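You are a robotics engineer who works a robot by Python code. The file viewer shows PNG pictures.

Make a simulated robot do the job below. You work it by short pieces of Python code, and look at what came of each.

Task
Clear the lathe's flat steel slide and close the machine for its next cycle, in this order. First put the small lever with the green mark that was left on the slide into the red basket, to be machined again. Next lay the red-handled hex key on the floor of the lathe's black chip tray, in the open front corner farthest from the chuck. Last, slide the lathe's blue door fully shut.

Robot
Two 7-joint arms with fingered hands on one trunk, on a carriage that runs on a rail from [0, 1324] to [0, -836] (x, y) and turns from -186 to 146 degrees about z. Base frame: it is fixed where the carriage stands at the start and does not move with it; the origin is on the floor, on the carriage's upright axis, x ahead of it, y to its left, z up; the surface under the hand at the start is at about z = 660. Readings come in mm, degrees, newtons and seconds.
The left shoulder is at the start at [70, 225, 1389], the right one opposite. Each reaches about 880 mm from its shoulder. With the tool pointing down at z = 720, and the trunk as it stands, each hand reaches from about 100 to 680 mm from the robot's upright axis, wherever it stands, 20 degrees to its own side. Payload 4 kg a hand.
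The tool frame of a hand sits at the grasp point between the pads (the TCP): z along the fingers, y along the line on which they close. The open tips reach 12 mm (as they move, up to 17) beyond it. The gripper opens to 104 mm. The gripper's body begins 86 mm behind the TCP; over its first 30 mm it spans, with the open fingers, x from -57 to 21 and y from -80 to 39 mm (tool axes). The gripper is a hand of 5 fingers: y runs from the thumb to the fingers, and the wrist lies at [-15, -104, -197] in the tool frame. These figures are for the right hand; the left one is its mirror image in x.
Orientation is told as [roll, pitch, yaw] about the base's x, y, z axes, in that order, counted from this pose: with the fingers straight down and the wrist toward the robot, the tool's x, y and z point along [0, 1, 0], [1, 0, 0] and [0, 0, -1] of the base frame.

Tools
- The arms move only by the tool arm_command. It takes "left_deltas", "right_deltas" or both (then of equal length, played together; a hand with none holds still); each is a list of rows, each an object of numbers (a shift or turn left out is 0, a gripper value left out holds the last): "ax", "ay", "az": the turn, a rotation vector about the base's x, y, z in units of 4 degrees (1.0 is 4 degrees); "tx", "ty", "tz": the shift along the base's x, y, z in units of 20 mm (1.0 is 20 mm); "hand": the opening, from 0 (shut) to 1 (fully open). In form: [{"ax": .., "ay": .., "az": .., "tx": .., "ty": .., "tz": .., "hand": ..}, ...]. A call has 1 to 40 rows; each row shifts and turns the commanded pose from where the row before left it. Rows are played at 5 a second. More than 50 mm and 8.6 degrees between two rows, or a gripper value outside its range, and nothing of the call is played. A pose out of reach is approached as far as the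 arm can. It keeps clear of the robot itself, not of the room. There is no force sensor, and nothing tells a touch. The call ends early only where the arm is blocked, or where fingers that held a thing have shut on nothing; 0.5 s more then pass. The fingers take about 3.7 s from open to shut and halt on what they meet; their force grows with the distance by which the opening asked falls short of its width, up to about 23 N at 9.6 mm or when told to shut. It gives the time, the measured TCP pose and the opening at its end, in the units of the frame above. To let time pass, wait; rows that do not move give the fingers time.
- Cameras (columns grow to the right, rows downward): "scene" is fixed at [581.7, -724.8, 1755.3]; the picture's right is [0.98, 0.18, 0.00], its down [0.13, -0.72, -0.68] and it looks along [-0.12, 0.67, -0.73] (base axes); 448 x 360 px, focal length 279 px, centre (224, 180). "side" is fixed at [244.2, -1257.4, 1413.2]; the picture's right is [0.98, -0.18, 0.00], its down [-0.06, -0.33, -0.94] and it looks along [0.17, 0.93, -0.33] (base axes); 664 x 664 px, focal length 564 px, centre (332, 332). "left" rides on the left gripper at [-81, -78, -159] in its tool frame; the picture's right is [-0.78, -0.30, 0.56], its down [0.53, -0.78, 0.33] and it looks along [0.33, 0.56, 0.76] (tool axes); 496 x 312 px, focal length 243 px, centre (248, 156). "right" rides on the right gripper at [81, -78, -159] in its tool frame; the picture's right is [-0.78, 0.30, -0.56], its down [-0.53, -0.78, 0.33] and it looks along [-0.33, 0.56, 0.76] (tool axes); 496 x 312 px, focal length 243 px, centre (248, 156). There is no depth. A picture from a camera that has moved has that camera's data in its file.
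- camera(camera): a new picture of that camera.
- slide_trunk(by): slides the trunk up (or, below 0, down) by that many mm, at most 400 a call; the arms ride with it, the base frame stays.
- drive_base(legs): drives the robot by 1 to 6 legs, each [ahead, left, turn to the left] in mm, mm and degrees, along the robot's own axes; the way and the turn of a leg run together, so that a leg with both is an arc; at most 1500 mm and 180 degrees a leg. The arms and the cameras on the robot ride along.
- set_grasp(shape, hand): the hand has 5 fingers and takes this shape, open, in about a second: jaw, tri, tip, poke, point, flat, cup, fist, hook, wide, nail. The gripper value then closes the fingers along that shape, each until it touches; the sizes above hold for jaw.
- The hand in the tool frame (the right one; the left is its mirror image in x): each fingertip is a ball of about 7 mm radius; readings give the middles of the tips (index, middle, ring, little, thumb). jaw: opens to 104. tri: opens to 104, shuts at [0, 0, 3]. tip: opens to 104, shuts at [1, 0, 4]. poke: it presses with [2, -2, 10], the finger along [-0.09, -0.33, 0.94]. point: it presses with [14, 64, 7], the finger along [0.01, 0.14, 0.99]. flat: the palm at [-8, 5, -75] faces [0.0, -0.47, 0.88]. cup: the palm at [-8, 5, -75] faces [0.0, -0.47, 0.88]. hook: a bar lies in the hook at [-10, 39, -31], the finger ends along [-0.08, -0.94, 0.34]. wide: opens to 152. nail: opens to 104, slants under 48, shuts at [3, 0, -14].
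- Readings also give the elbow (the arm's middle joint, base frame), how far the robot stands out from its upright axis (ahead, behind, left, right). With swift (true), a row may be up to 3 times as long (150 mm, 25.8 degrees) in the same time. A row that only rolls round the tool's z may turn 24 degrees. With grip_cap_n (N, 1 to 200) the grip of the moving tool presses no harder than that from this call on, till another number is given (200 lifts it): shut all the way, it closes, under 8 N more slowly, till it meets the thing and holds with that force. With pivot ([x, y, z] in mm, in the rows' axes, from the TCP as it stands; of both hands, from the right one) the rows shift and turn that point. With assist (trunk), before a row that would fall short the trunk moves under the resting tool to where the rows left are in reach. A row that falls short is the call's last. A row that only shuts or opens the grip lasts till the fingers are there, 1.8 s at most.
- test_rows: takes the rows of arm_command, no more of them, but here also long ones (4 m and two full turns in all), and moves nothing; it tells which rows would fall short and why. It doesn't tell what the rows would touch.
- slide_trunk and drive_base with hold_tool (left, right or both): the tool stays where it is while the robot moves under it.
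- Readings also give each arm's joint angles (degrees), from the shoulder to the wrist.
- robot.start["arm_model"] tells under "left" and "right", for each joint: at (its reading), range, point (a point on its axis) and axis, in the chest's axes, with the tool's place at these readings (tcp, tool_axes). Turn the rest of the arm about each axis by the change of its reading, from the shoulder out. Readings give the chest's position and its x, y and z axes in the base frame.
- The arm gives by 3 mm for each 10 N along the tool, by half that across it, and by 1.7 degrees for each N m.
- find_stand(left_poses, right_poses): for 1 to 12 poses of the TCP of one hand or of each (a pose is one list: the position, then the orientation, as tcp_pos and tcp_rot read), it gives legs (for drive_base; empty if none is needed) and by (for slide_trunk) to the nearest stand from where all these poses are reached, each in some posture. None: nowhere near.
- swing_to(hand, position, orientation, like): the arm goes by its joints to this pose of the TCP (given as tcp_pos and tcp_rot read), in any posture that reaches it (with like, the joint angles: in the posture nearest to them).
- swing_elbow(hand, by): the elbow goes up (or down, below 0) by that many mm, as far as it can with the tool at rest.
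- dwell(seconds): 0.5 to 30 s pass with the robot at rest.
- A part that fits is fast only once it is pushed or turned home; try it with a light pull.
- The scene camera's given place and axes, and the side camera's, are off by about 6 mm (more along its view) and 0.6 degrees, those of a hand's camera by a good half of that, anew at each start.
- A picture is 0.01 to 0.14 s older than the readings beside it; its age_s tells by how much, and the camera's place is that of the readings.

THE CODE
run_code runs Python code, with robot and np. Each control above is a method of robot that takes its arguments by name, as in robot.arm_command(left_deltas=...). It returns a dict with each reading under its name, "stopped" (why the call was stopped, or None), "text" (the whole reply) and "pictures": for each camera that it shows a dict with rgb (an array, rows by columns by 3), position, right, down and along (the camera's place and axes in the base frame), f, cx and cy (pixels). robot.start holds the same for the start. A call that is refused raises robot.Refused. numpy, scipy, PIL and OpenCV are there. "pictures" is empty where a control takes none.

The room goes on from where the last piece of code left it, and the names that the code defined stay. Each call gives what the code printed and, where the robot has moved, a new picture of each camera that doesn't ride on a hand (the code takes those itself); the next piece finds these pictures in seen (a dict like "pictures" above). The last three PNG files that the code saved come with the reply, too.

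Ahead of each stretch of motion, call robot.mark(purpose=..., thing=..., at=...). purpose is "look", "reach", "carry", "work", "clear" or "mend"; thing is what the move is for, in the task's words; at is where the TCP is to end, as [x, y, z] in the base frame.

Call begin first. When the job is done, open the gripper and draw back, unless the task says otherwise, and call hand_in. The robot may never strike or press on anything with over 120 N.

Request:
begin()

```text
The code runs in /workdir/runs/start0.
clock: 0.0
left_tcp_pos: [477.9, 207.2, 1267.5]
left_tcp_rot: [-0.1, 0.0, 0.0]
left_width: 103.3
left_shape: jaw
left_fingertips: [[-5.6, 57.6, 3.2], [10.8, 59.0, 2.8], [28.3, 60.6, -0.2], [42.9, 57.7, -19.5], [0.4, -58.9, 1.7]]
left_joint angles: [75.4, 57.1, -57.2, 130.6, 62.2, -96.5, 64.0]
left_elbow: [266.5, 500.6, 1352.5]
right_tcp_pos: [518.1, -170.3, 1272.6]
right_tcp_rot: [-0.1, 0.0, 0.0]
right_width: 103.6
right_shape: jaw
right_fingertips: [[6.4, 58.7, 3.4], [-10.6, 59.3, 4.3], [-27.4, 59.4, 0.8], [-43.4, 57.4, -18.2], [-0.1, -59.0, 2.0]]
right_joint angles: [77.3, 47.0, -59.2, 121.8, -121.7, 98.4, -116.8]
right_elbow: [311.0, -461.1, 1345.4]
trunk travel left (down, up): [-884.0, 56.0]
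robot x, y, heading: [2.3, 5.4, 0.0]
stands out: [596.0, 228.0, 1544.0, 1056.0]
chest position: [-0.4, 0.8, 1388.8]
chest axes: [[1.0, 0.0, 0.0], [0.0, 1.0, 0.0], [0.0, 0.0, 1.0]]
at 0 s; pictures: scene, side
```

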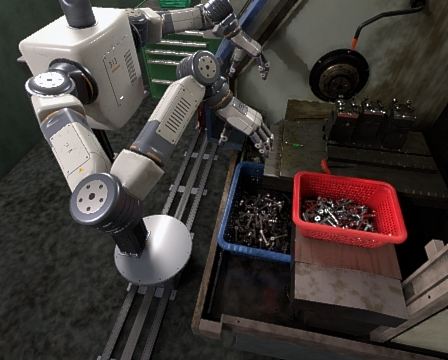

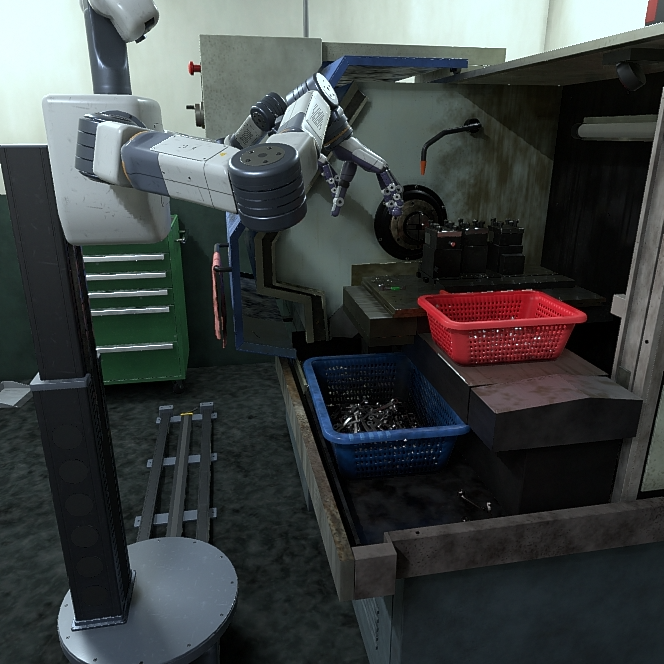

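```python
from PIL import Image
import pickle, json
print(robot.start.keys())
print(json.dumps(robot.start['arm_model'], default=lambda o: o.tolist()))
P={}
for c in ['scene','side','left','right']:
    r=robot.camera(camera=c)
    p=r['pictures'][c]; P[c]=p
    print(c,{k:v for k,v in p.items() if k!='rgb'})
    Image.fromarray(p['rgb']).save(f'{c}0.png')
def up(p,name,box=None,s=3,g=1.0):
    im=p['rgb']
    if g!=1: im=(255*(im/255.)**g).astype(np.uint8)
    im=Image.fromarray(im)
    if box: im=im.crop(box)
    im=im.resize((int(im.width*s),int(im.height*s)),Image.BICUBIC); im.save(name)
up(P['scene'],'a.png',(180,60,448,360),4,0.65)
up(P['left'],'b.png',None,2.5,0.7)
up(P['right'],'c.png',None,2.5,0.7)
```

```text
dict_keys(['stopped', 'text', 'clock', 'left_tcp_pos', 'left_tcp_rot', 'left_width', 'left_shape', 'left_fingertips', 'left_joint angles', 'left_elbow', 'right_tcp_pos', 'right_tcp_rot', 'right_width', 'right_shape', 'right_fingertips', 'right_joint angles', 'right_elbow', 'trunk travel left (down, up)', 'robot x, y, heading', 'stands out', 'chest position', 'chest axes', 'pictures', 'arm_model'])
{"left": {"at": [75.42, 57.06, -57.16, 130.6, 62.18, -96.51, 64.01], "range": [[-66.0, 170.0], [-23.0, 147.0], [-147.0, 147.0], [2.0, 144.0], [-164.0, 164.0], [-115.0, 115.0], [-172.0, 172.0]], "point": [[70.0, 155.0, 0.0], [70.0, 225.0, 0.0], [123.6, 310.6, -14.0], [265.3, 501.2, -39.6], [312.5, 416.6, -1.0], [373.3, 222.2, 75.7], [406.4, 222.2, 31.8]], "axis": [[0.0, -1.0, 0.0], [0.2518, 0.0, 0.9678], [-0.5263, -0.8392, 0.1369], [0.2289, -0.2949, -0.9277], [-0.2794, 0.893, -0.3528], [-0.7179, -0.4382, -0.5408], [-0.6018, 0.0002, 0.7987]], "slides": [false, false, false, false, false, false, false], "tcp": [477.8, 207.2, -121.5], "tool_axes": [[0.0, 1.0, -0.0002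], [1.0, 0.0, -0.0001], [-0.0001, -0.0002, -1.0]]}, "right": {"at": [77.28, 47.05, -59.23, 121.76, -121.74, 98.45, -116.77], "range": [[-66.0, 170.0], [-23.0, 147.0], [-147.0, 147.0], [2.0, 144.0], [-164.0, 164.0], [-115.0, 115.0], [-172.0, 172.0]], "point": [[70.0, -155.0, 0.0], [70.0, -225.0, 0.0], [137.8, -299.6, -15.3], [310.5, -462.1, -43.8], [356.8, -378.0, -3.1], [415.0, -185.8, 80.8], [448.1, -185.8, 36.9]], "axis": [[0.0, -1.0, 0.0], [-0.2202, 0.0, -0.9755], [0.6647, -0.7319, -0.15], [-0.1761, -0.3486, 0.9206], [0.2675, 0.8831, 0.3855], [-0.713, 0.4505, -0.5372], [0.6018, 0.0, -0.7987]], "slides": [false, false, false, false, false, false, false], "tcp": [519.4, -170.8, -116.4], "tool_axes": [[0.0001, 1.0, 0.0001], [1.0, -0.0001, 0.0], [0.0, 0.0001, -1.0]]}}
scene {'position': array([ 581.7, -724.8, 1755.3]), 'right': array([0.9837, 0.1799, 0.    ]), 'down': array([ 0.132 , -0.7217, -0.6795]), 'along': array([-0.1222,  0.6684, -0.7337]), 'f': 279.2, 'cx': 224.0, 'cy': 180.0, 'age_s': 0.076}
side {'position': array([  244.2, -1257.4,  1413.2]), 'right': array([ 0.9828, -0.1849,  0.    ]), 'down': array([-0.0617, -0.3277, -0.9428]), 'along': array([ 0.1743,  0.9265, -0.3335]), 'f': 564.4, 'cx': 332.0, 'cy': 332.0, 'age_s': 0.102}
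left {'position': array([ 401.7,  125.5, 1426.7]), 'right': array([-0.2952, -0.7764, -0.5568]), 'down': array([-0.7778,  0.5339, -0.3319]), 'along': array([ 0.5549,  0.335 , -0.7615]), 'f': 243.3, 'cx': 248.0, 'cy': 156.0, 'age_s': 0.091}
right {'position': array([ 440.2,  -89.5, 1429.9]), 'right': array([ 0.2943, -0.7762,  0.5575]), 'down': array([-0.7774, -0.5338, -0.3328]), 'along': array([ 0.556 , -0.3355, -0.7605]), 'f': 243.3, 'cx': 248.0, 'cy': 156.0, 'age_s': 0.075}
at 0 s; pictures: a.png, b.png, c.png
```

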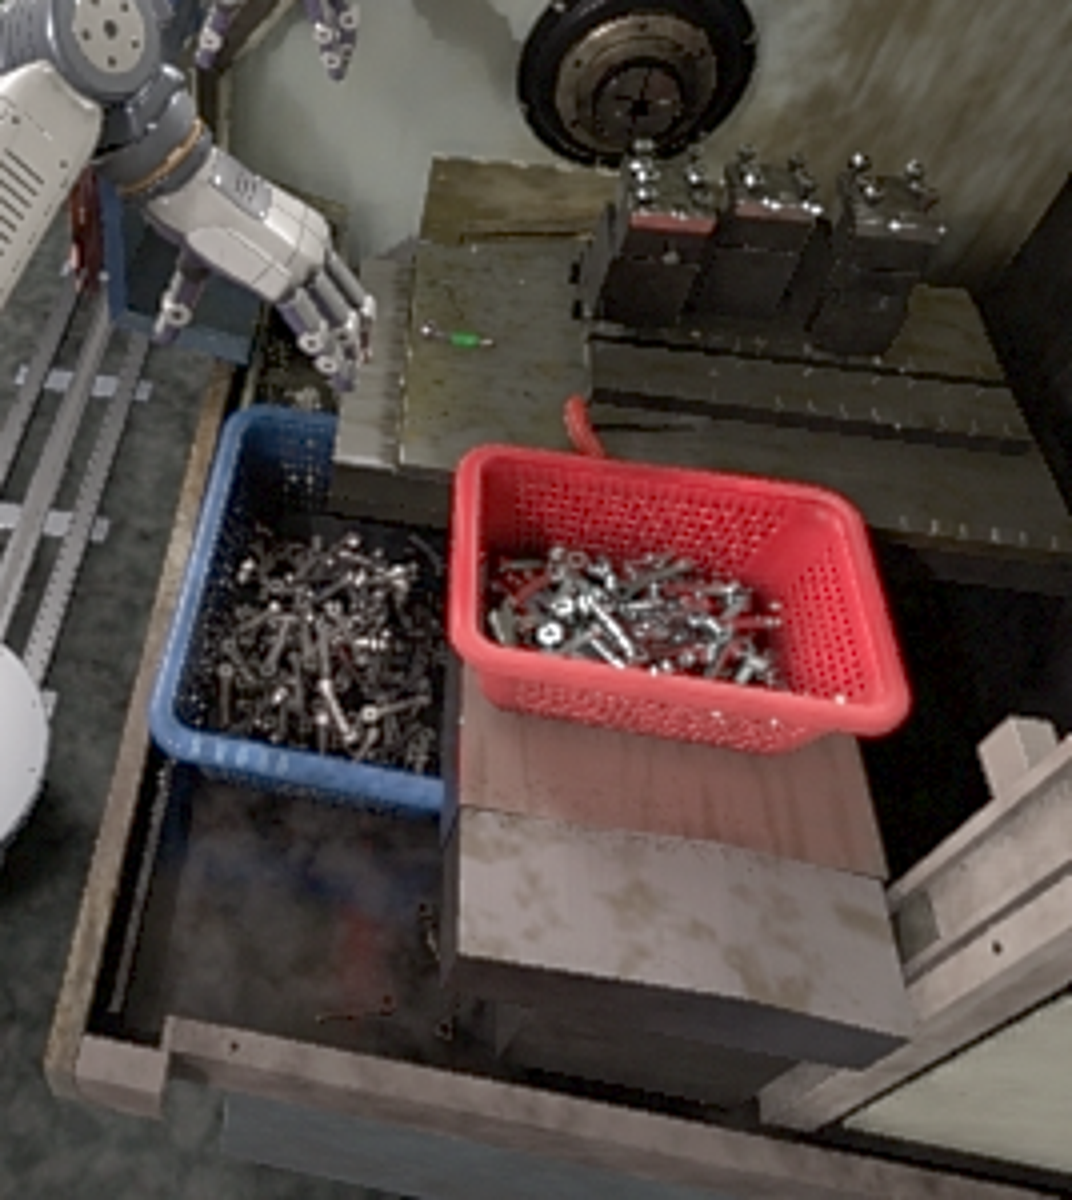

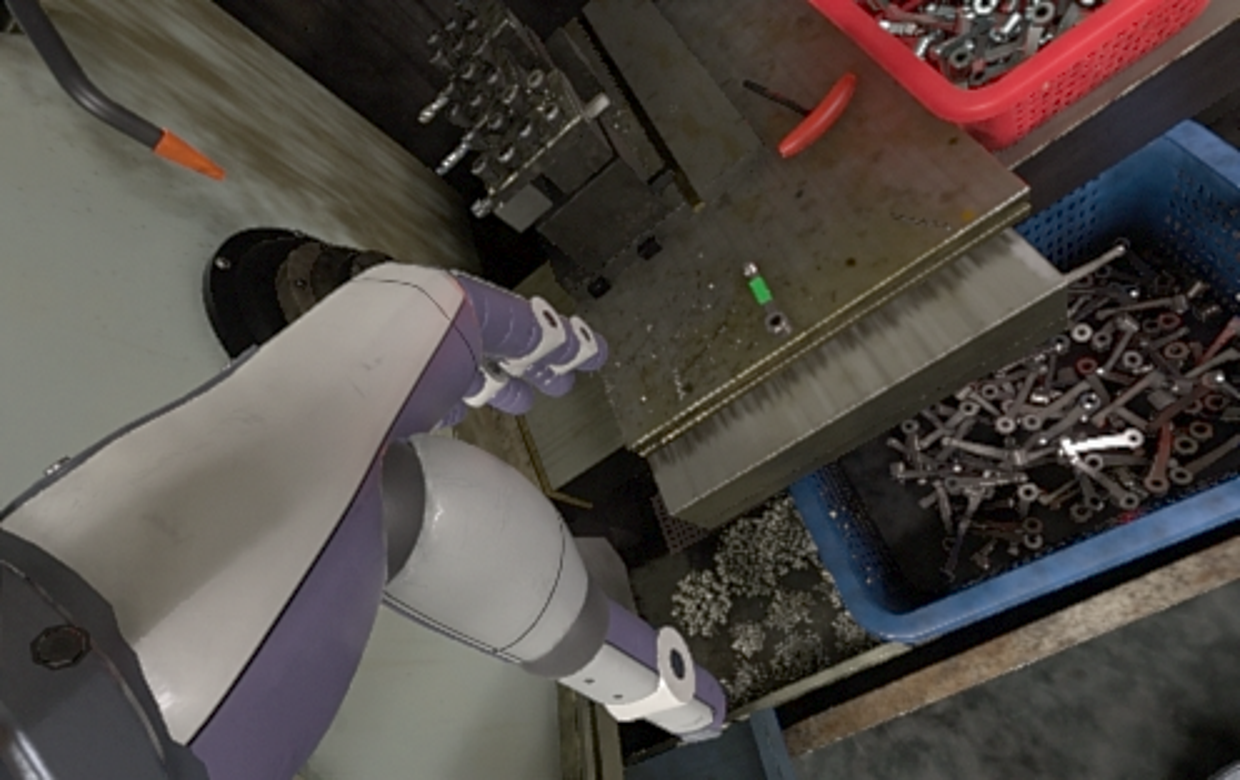

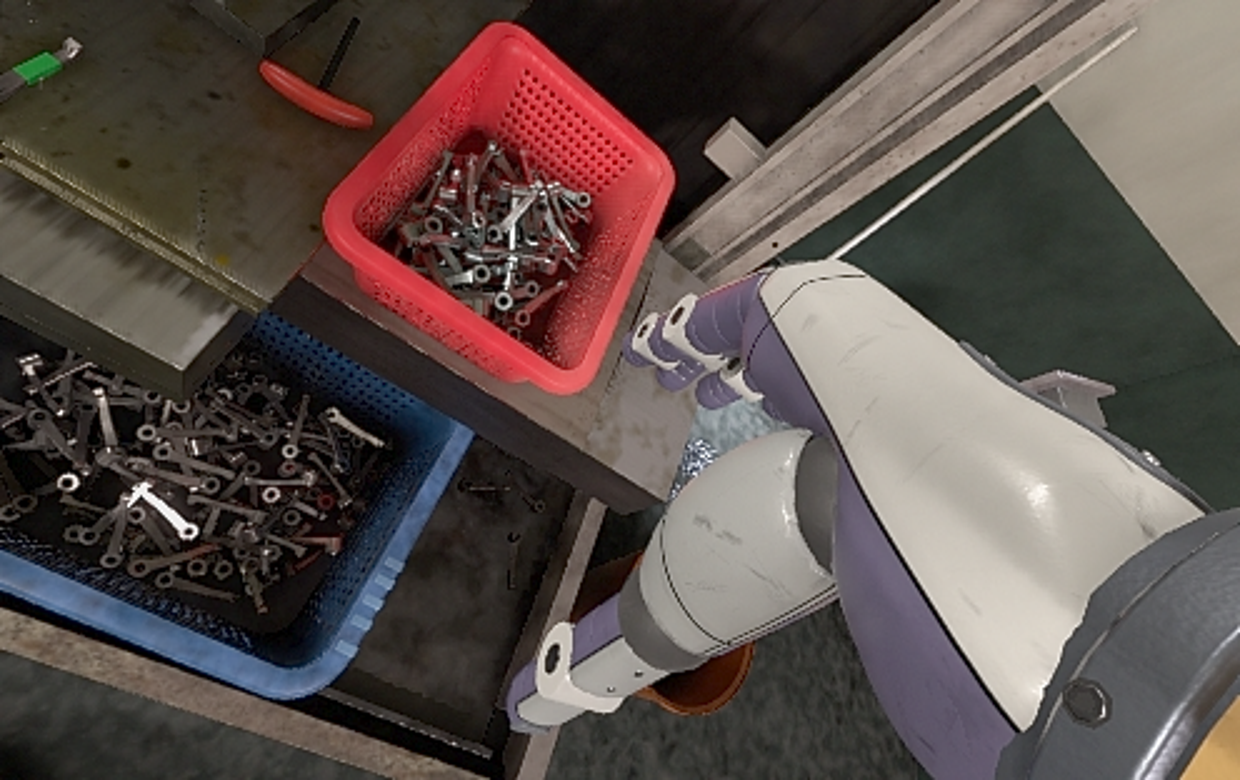

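```python
from PIL import ImageDraw
def crop(p,name,box,s=6,g=0.7,step=10):
    im=p['rgb']
    if g!=1: im=(255*(im/255.)**g).astype(np.uint8)
    im=Image.fromarray(im).crop(box)
    im=im.resize((int(im.width*s),int(im.height*s)),Image.BICUBIC)
    d=ImageDraw.Draw(im)
    for x in range((box[0]//step+1)*step,box[2],step):
        X=(x-box[0])*s; d.line([(X,0),(X,8)],fill=(255,255,0)); d.text((X+2,8),str(x),fill=(255,255,0))
        for y in range((box[1]//step+1)*step,box[3],step):
            Y=(y-box[1])*s; d.point([(X,Y),(X+1,Y),(X,Y+1),(X-1,Y),(X,Y-1)],fill=(0,255,255))
    for y in range((box[1]//step+1)*step,box[3],step):
        Y=(y-box[1])*s; d.line([(0,Y),(8,Y)],fill=(255,255,0)); d.text((10,Y-4),str(y),fill=(255,255,0))
    im.save(name)
def ray(p,u,v):
    d=p['along']+p['right']*(u-p['cx'])/p['f']+p['down']*(v-p['cy'])/p['f']
    return np.array(p['position'],float),d/np.linalg.norm(d)
def tri(*obs):
    A=np.zeros((3,3));b=np.zeros(3);R=[]
    for p,u,v in obs:
        o,d=ray(p,u,v);M=np.eye(3)-np.outer(d,d);A+=M;b+=M@o;R.append((o,M))
    X=np.linalg.solve(A,b)
    return X.round(1),[round(float(np.linalg.norm(M@(X-o))),1) for o,M in R]
def onz(p,u,v,z,ax=2):
    o,d=ray(p,u,v);return (o+d*(z-o[ax])/d[ax]).round(1)
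def proj(p,X):
    q=np.array(X,float)-p['position'];z=q@p['along']
    return np.array([p['cx']+p['f']*(q@p['right'])/z,p['cy']+p['f']*(q@p['down'])/z]).round(1)
crop(P['left'],'a.png',(240,0,440,200),6)
crop(P['right'],'b.png',(0,0,200,180),6)
crop(P['side'],'c.png',(180,20,664,620),2.2,0.65,20)
```

```text
at 0 s; pictures: a.png, b.png, c.png
```

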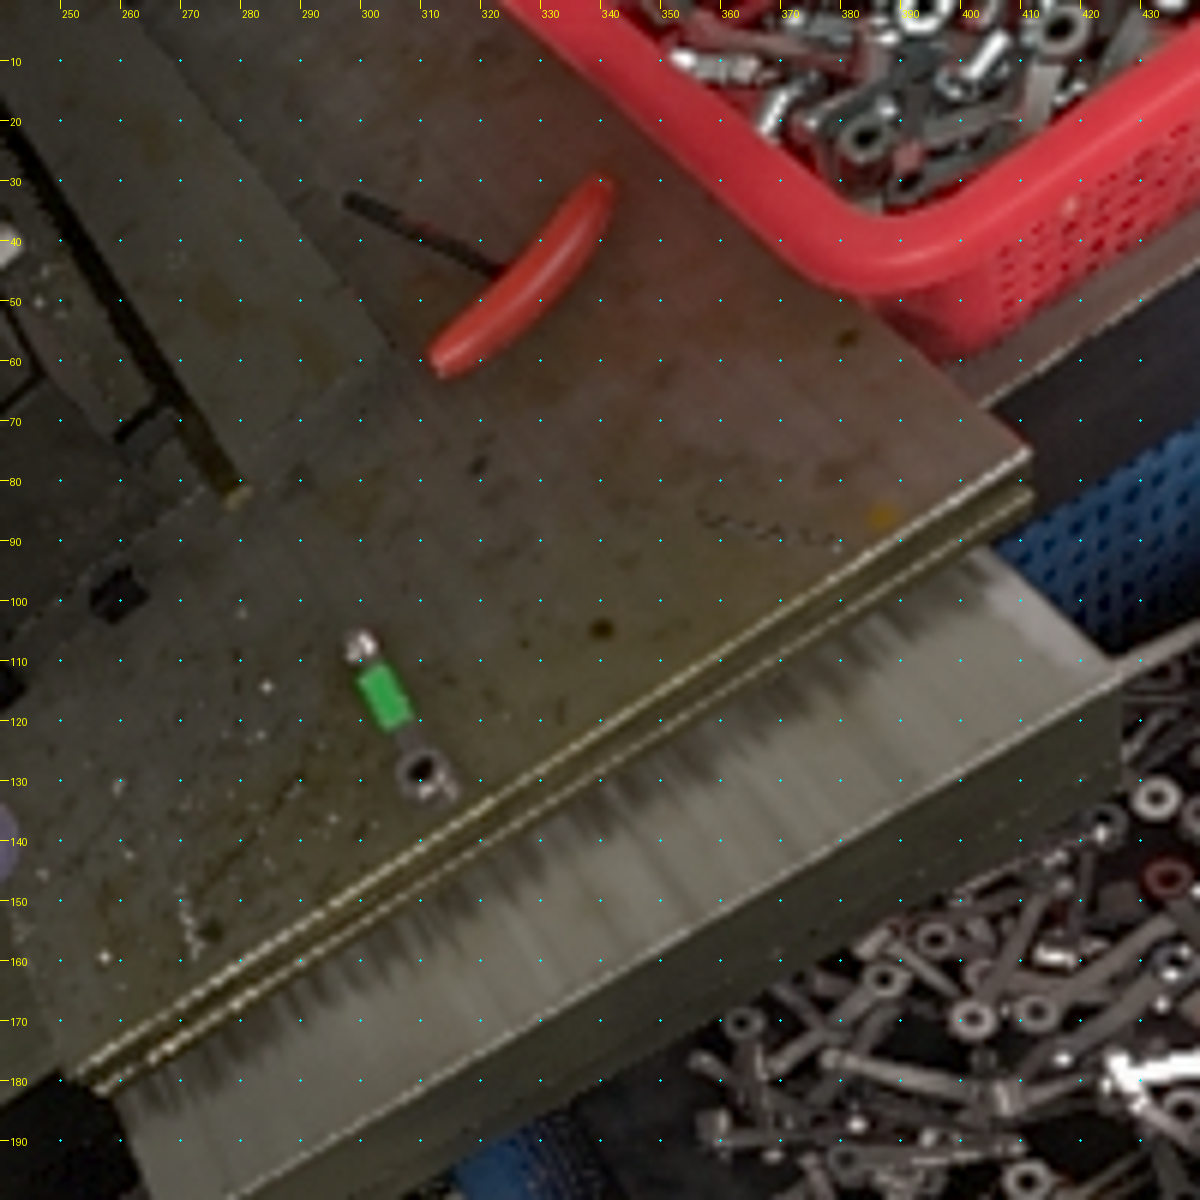

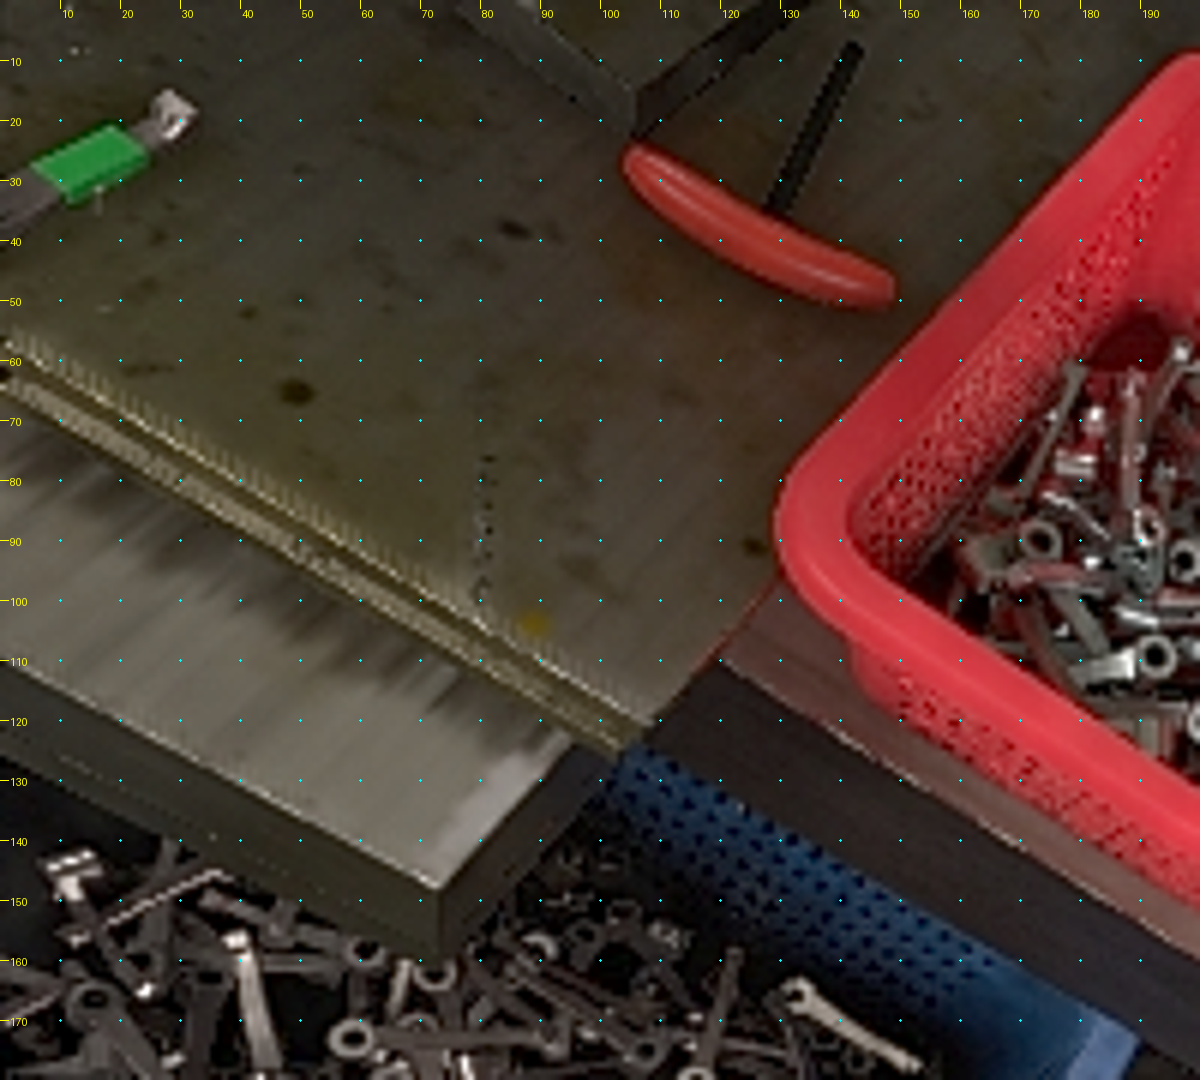

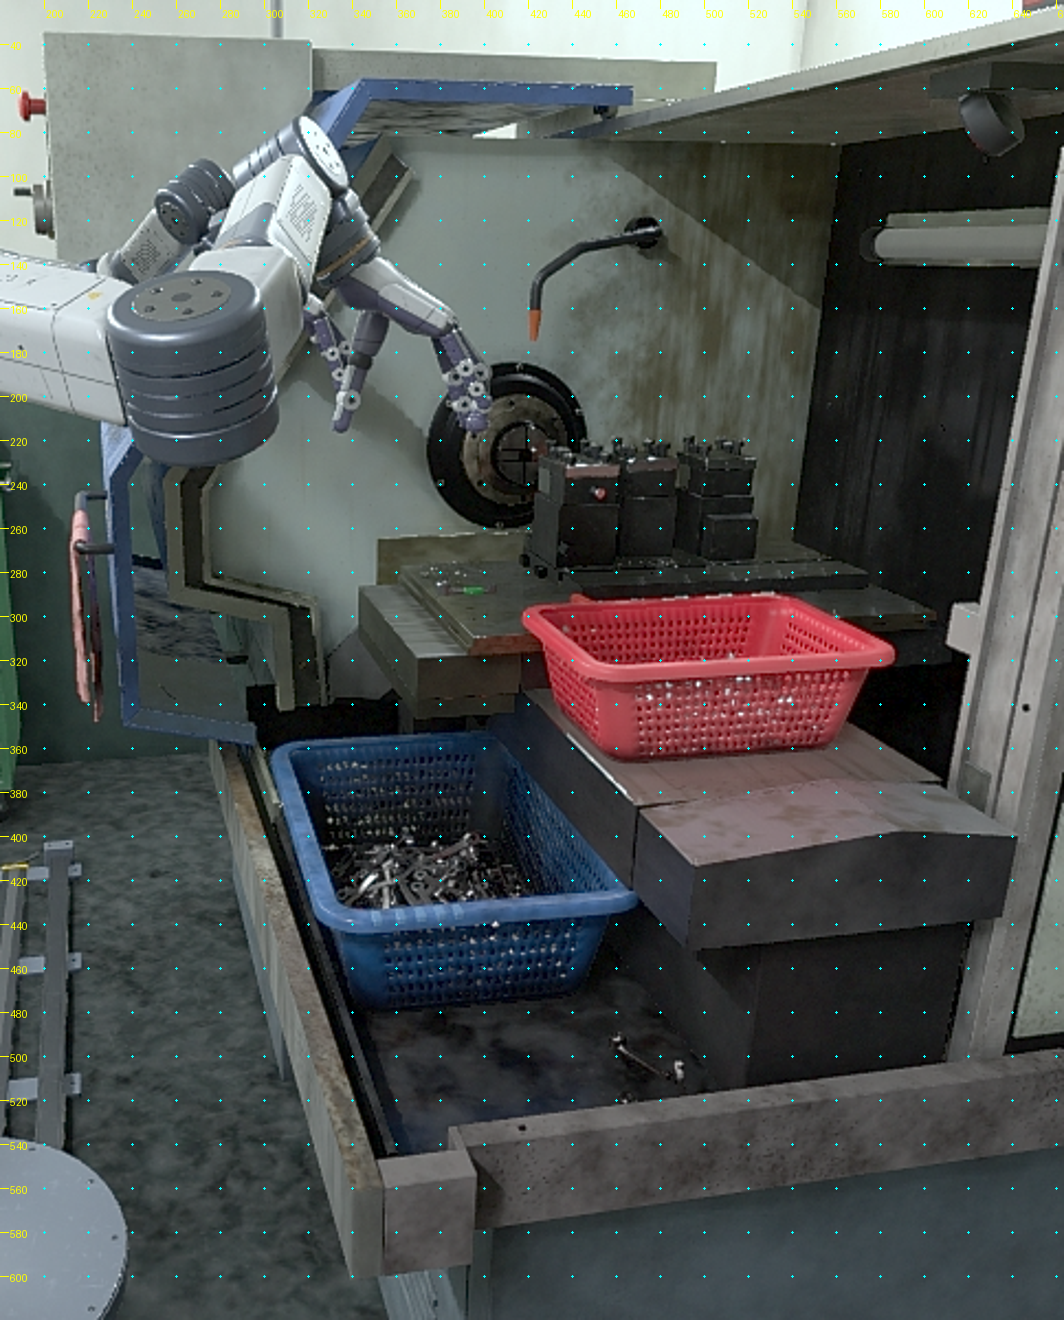

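```python
L,R,S,D=P['left'],P['right'],P['scene'],P['side']
def gc(p,box):
    im=p['rgb'].astype(float)[box[1]:box[3],box[0]:box[2]]
    w=np.clip(im[...,1]-np.maximum(im[...,0],im[...,2])-12,0,None)
    ys,xs=np.mgrid[box[1]:box[3],box[0]:box[2]]
    return (w*(xs+.5)).sum()/w.sum(),(w*(ys+.5)).sum()/w.sum()
g=[(L,*gc(L,(290,105,320,130))),(R,*gc(R,(0,15,30,40))),(S,*gc(S,(285,138,305,152))),(D,*gc(D,(385,280,405,295)))]
print([x[1:] for x in g]); print('green',tri(*g),tri(*g[:2]))
print('spot',tri((L,340.2,104.7),(R,49.2,65.3)))
print('spot2',tri((L,381.3,56.3),(R,125.7,91)))
print('spot3',tri((L,319.7,77.5),(R,85.5,38)))
print('yellow',tri((L,387.3,86.2),(R,88.8,104)))
print('corner',tri((L,411.5,75.3),(R,108.5,120.3)))
print('lever small end',tri((L,300.2,107.5),(R,28.5,18.5)))
print('key tip',tri((L,297.5,33.2),(R,142.5,7.3)))
print('key h1',tri((L,312.5,61),(R,104.5,26)))
print('key h2',tri((L,341,30),(R,149.3,48.3)))
print('key junction',tri((L,324,45),(R,129.3,35.3)))
crop(S,'a.png',(170,60,330,200),7,0.6)
crop(D,'b.png',(190,200,350,380),6,0.6)
crop(S,'c.png',(180,200,340,360),7,0.55)
```

```text
[(np.float64(304.1382100920343), np.float64(116.08870199936528)), (np.float64(15.232063296973422), np.float64(26.888538946074664)), (np.float64(296.3142857142857), np.float64(144.94897959183675)), (np.float64(395.31267605633803), np.float64(288.3957746478873))]
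green (array([ 697.2,  165.3, 1022.6]), [7.0, 5.7, 18.7, 13.3]) (array([ 687.2,  157. , 1033.6]), [2.9, 2.9])
spot (array([ 664.6,   93.6, 1030.8]), [2.8, 2.8])
spot2 (array([ 701.4,   -6. , 1030.8]), [2.6, 2.6])
spot3 (array([ 746. ,   93.2, 1030.7]), [2.6, 2.6])
yellow (array([ 643.5,   19.8, 1030.8]), [2.6, 2.6])
corner (array([ 637.7,  -15.8, 1028.5]), [2.2, 2.2])
lever small end (array([ 708.7,  154.8, 1037.2]), [1.7, 1.7])
key tip (array([ 892. ,   74. , 1033.3]), [2.1, 2.1])
key h1 (array([ 784.7,   85.9, 1040.3]), [2.7, 2.7])
key h2 (array([ 804.7,   11.1, 1041.1]), [2.1, 2.1])
key junction (array([ 803.7,   50.5, 1038.1]), [2.3, 2.3])
at 0 s; pictures: a.png, b.png, c.png
```

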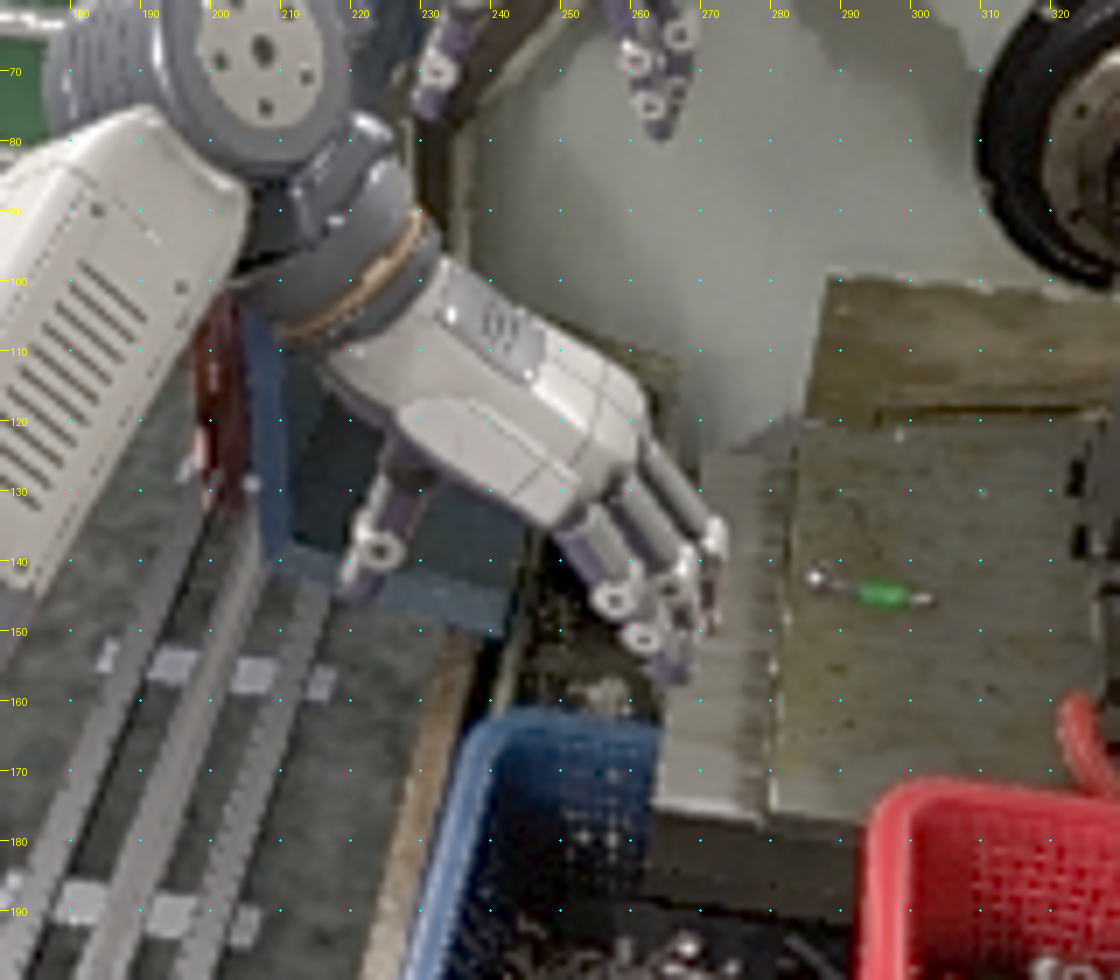

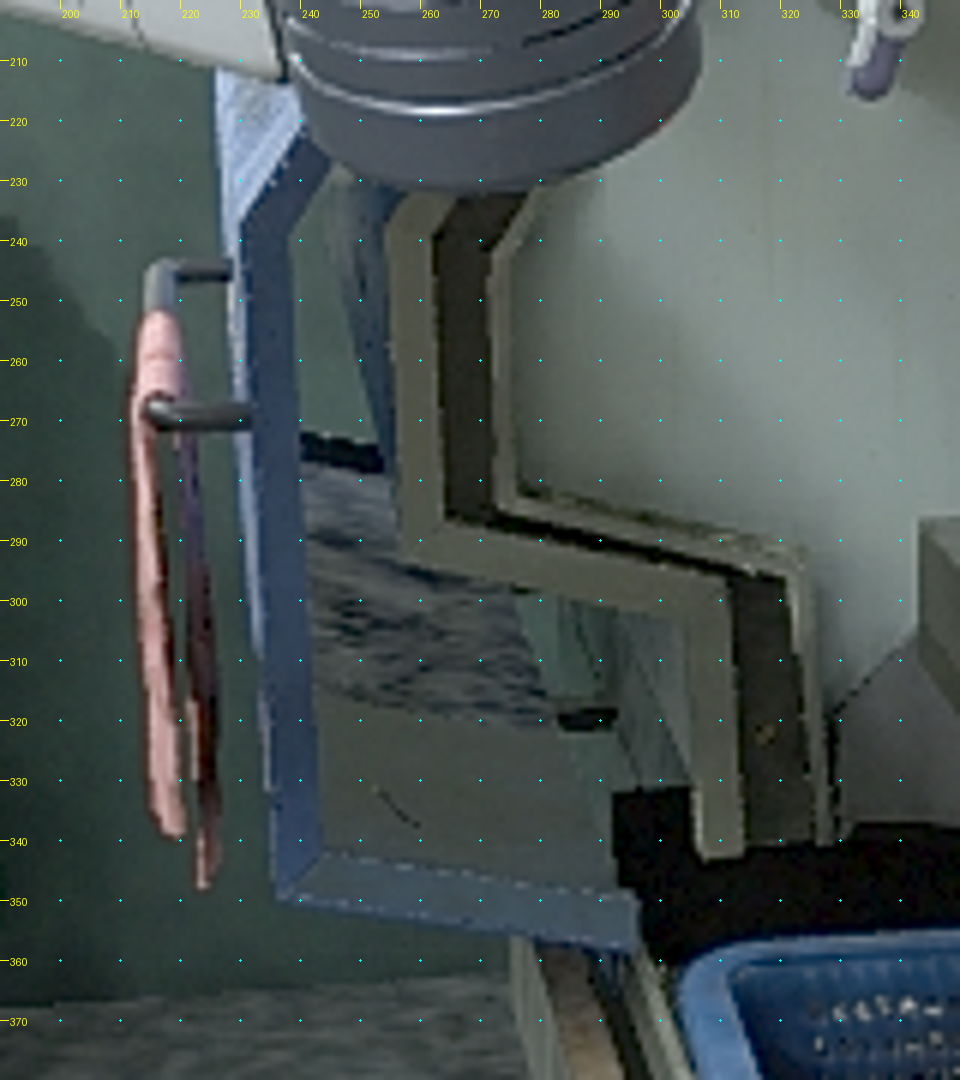

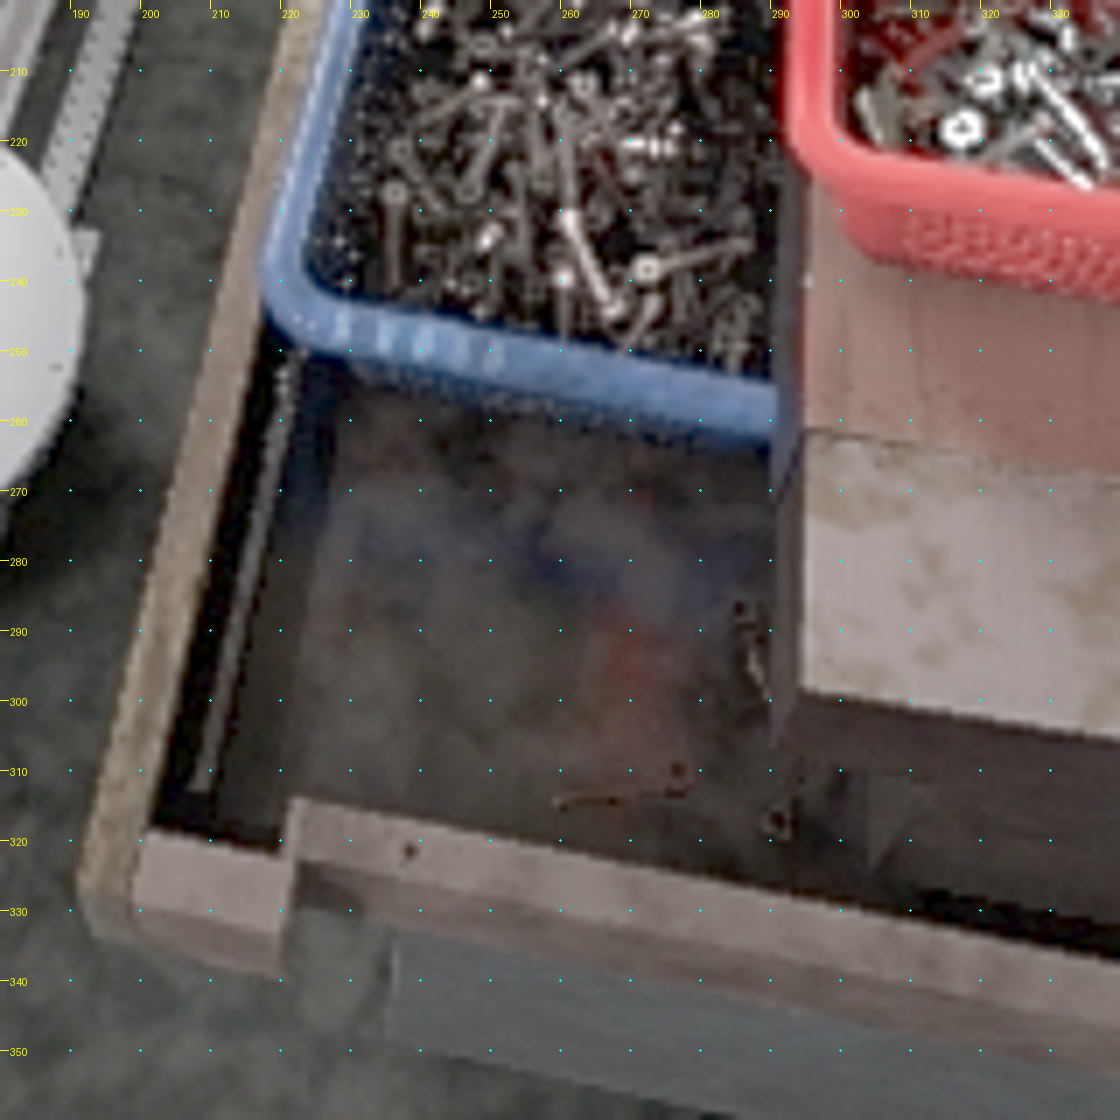

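```python
crop(S,'a.png',(260,80,448,260),6,0.6)
crop(D,'b.png',(330,200,530,380),6,0.6)
crop(R,'c.png',(90,130,310,312),5.5,0.55)
```

```text
at 0 s; pictures: a.png, b.png, c.png
```

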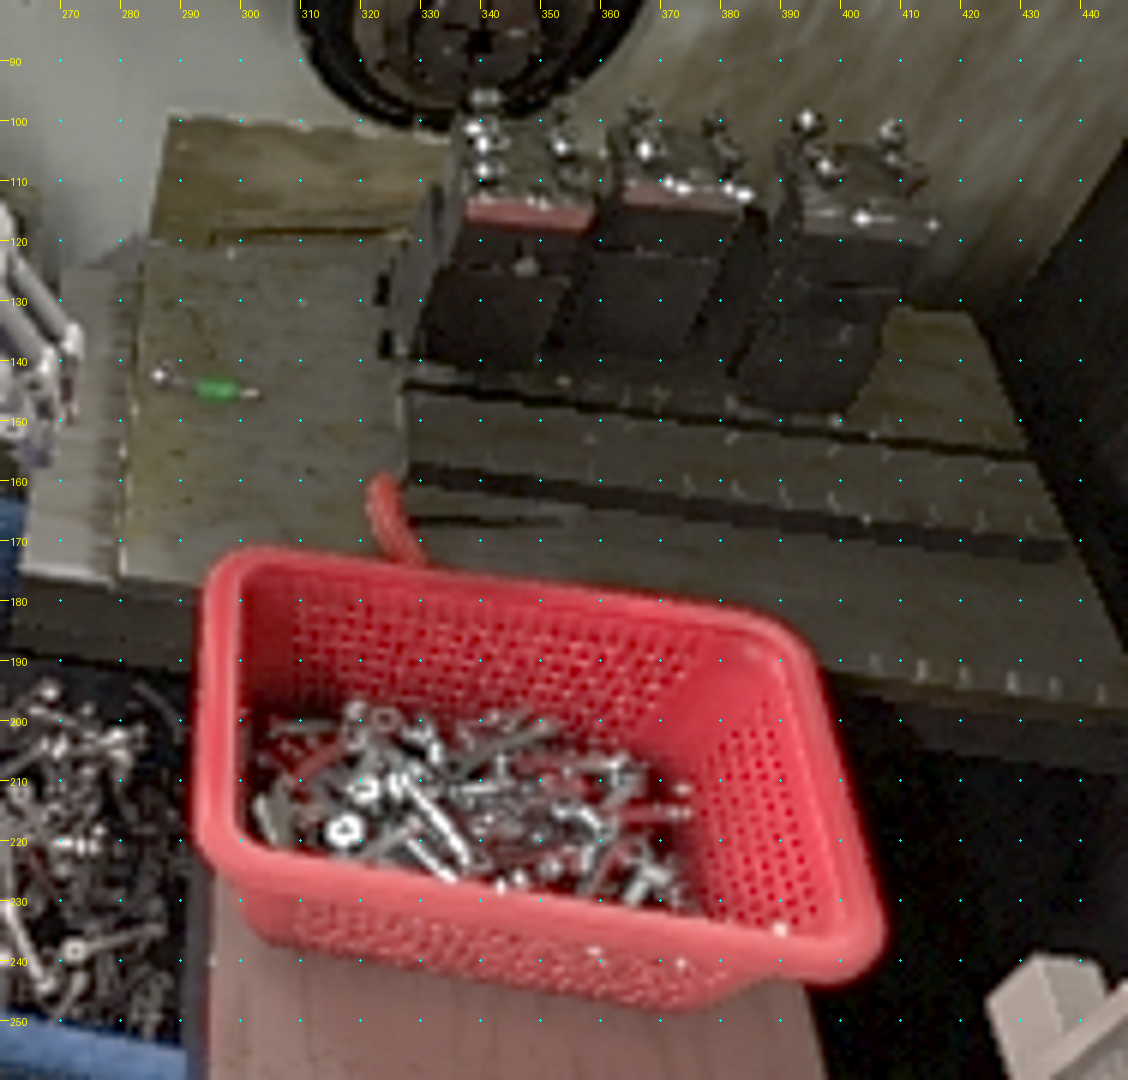

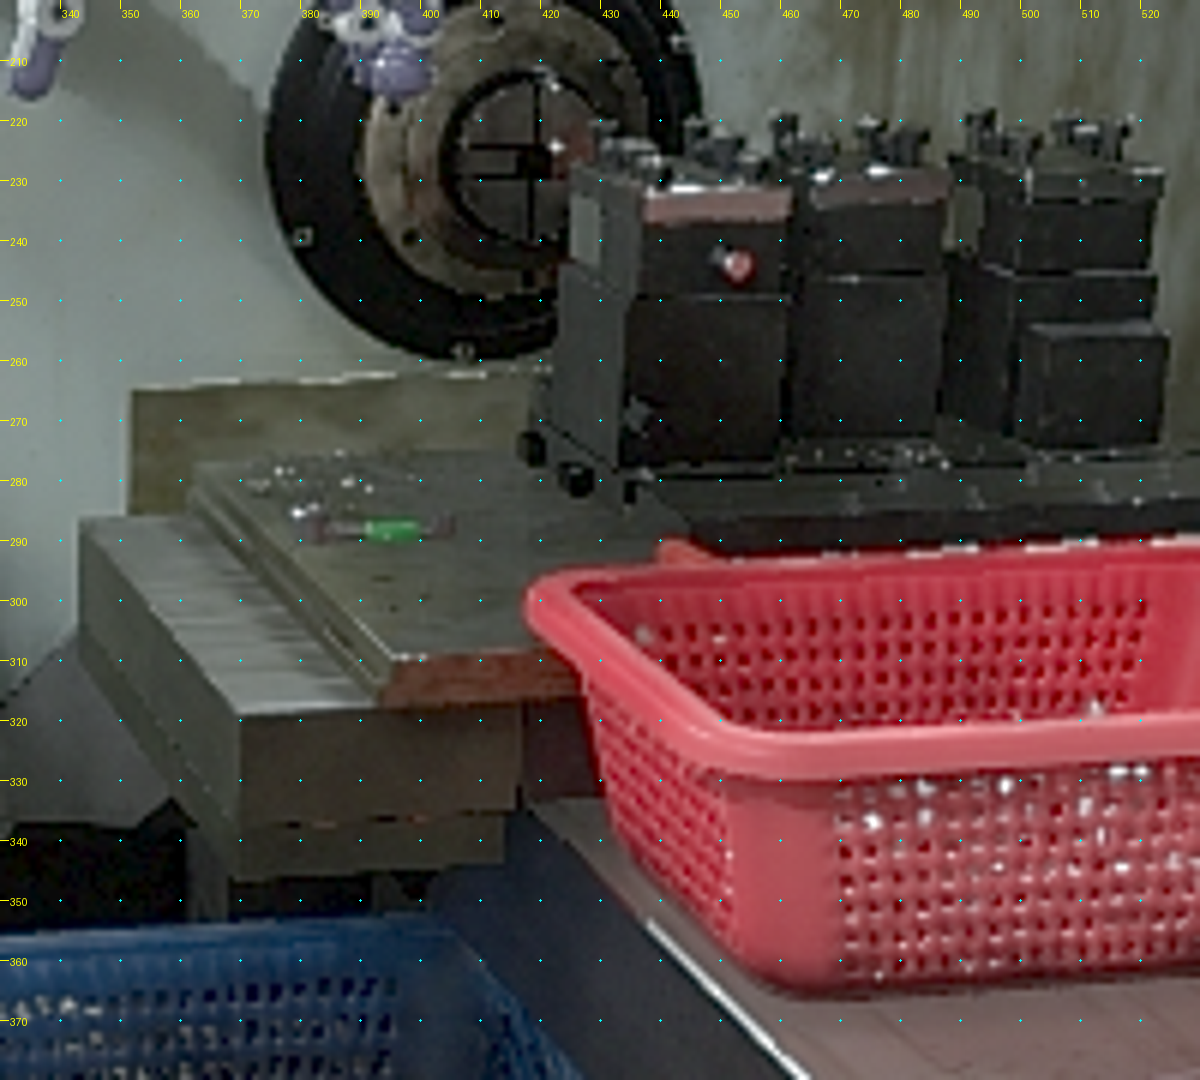

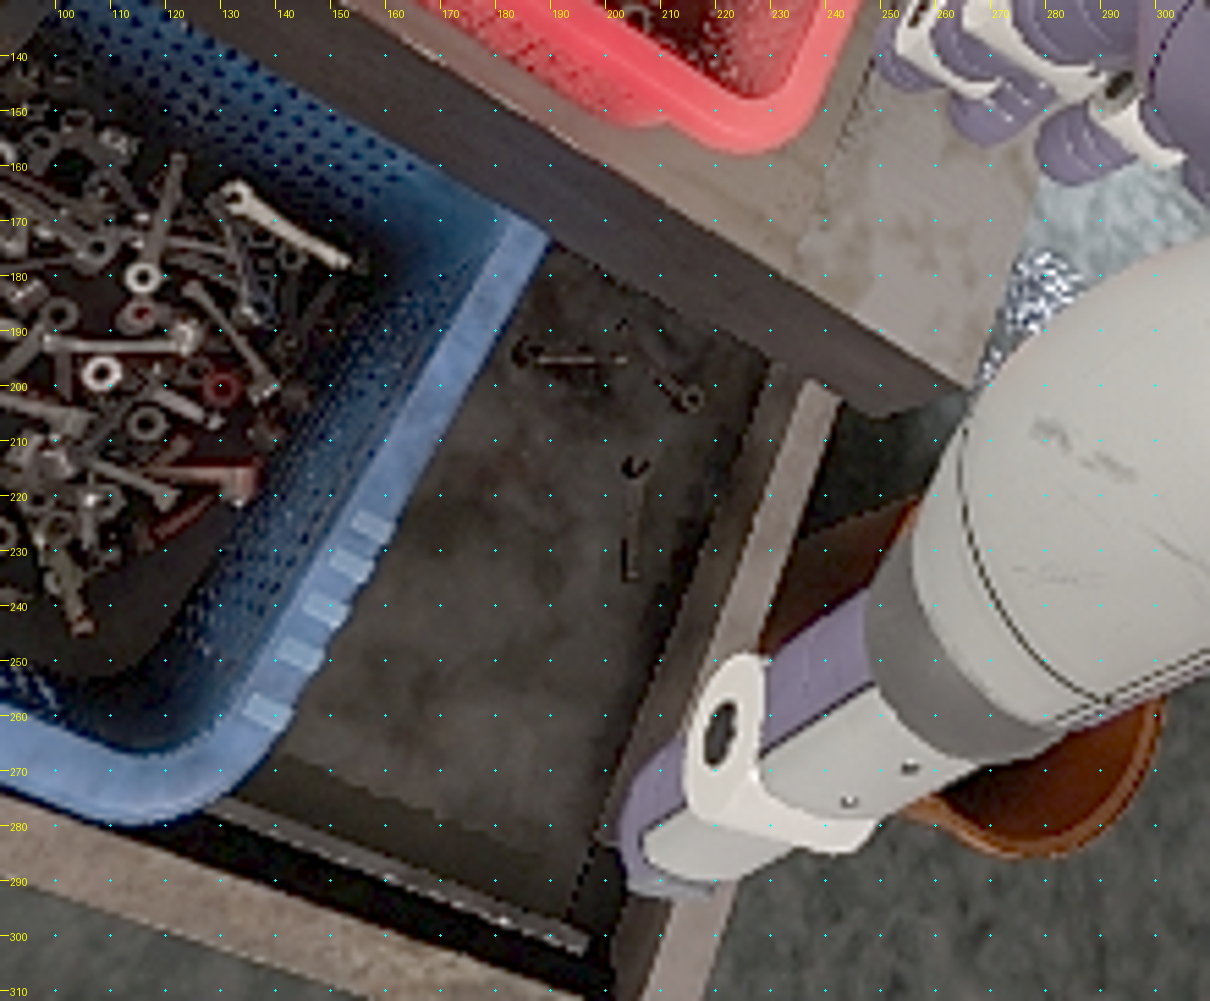

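```python
crop(D,'a.png',(310,370,530,610),5,0.55)
crop(S,'b.png',(170,0,330,110),7,0.6)
crop(L,'c.png',(220,160,440,312),5.5,0.55)
```

```text
at 0 s; pictures: a.png, b.png, c.png
```

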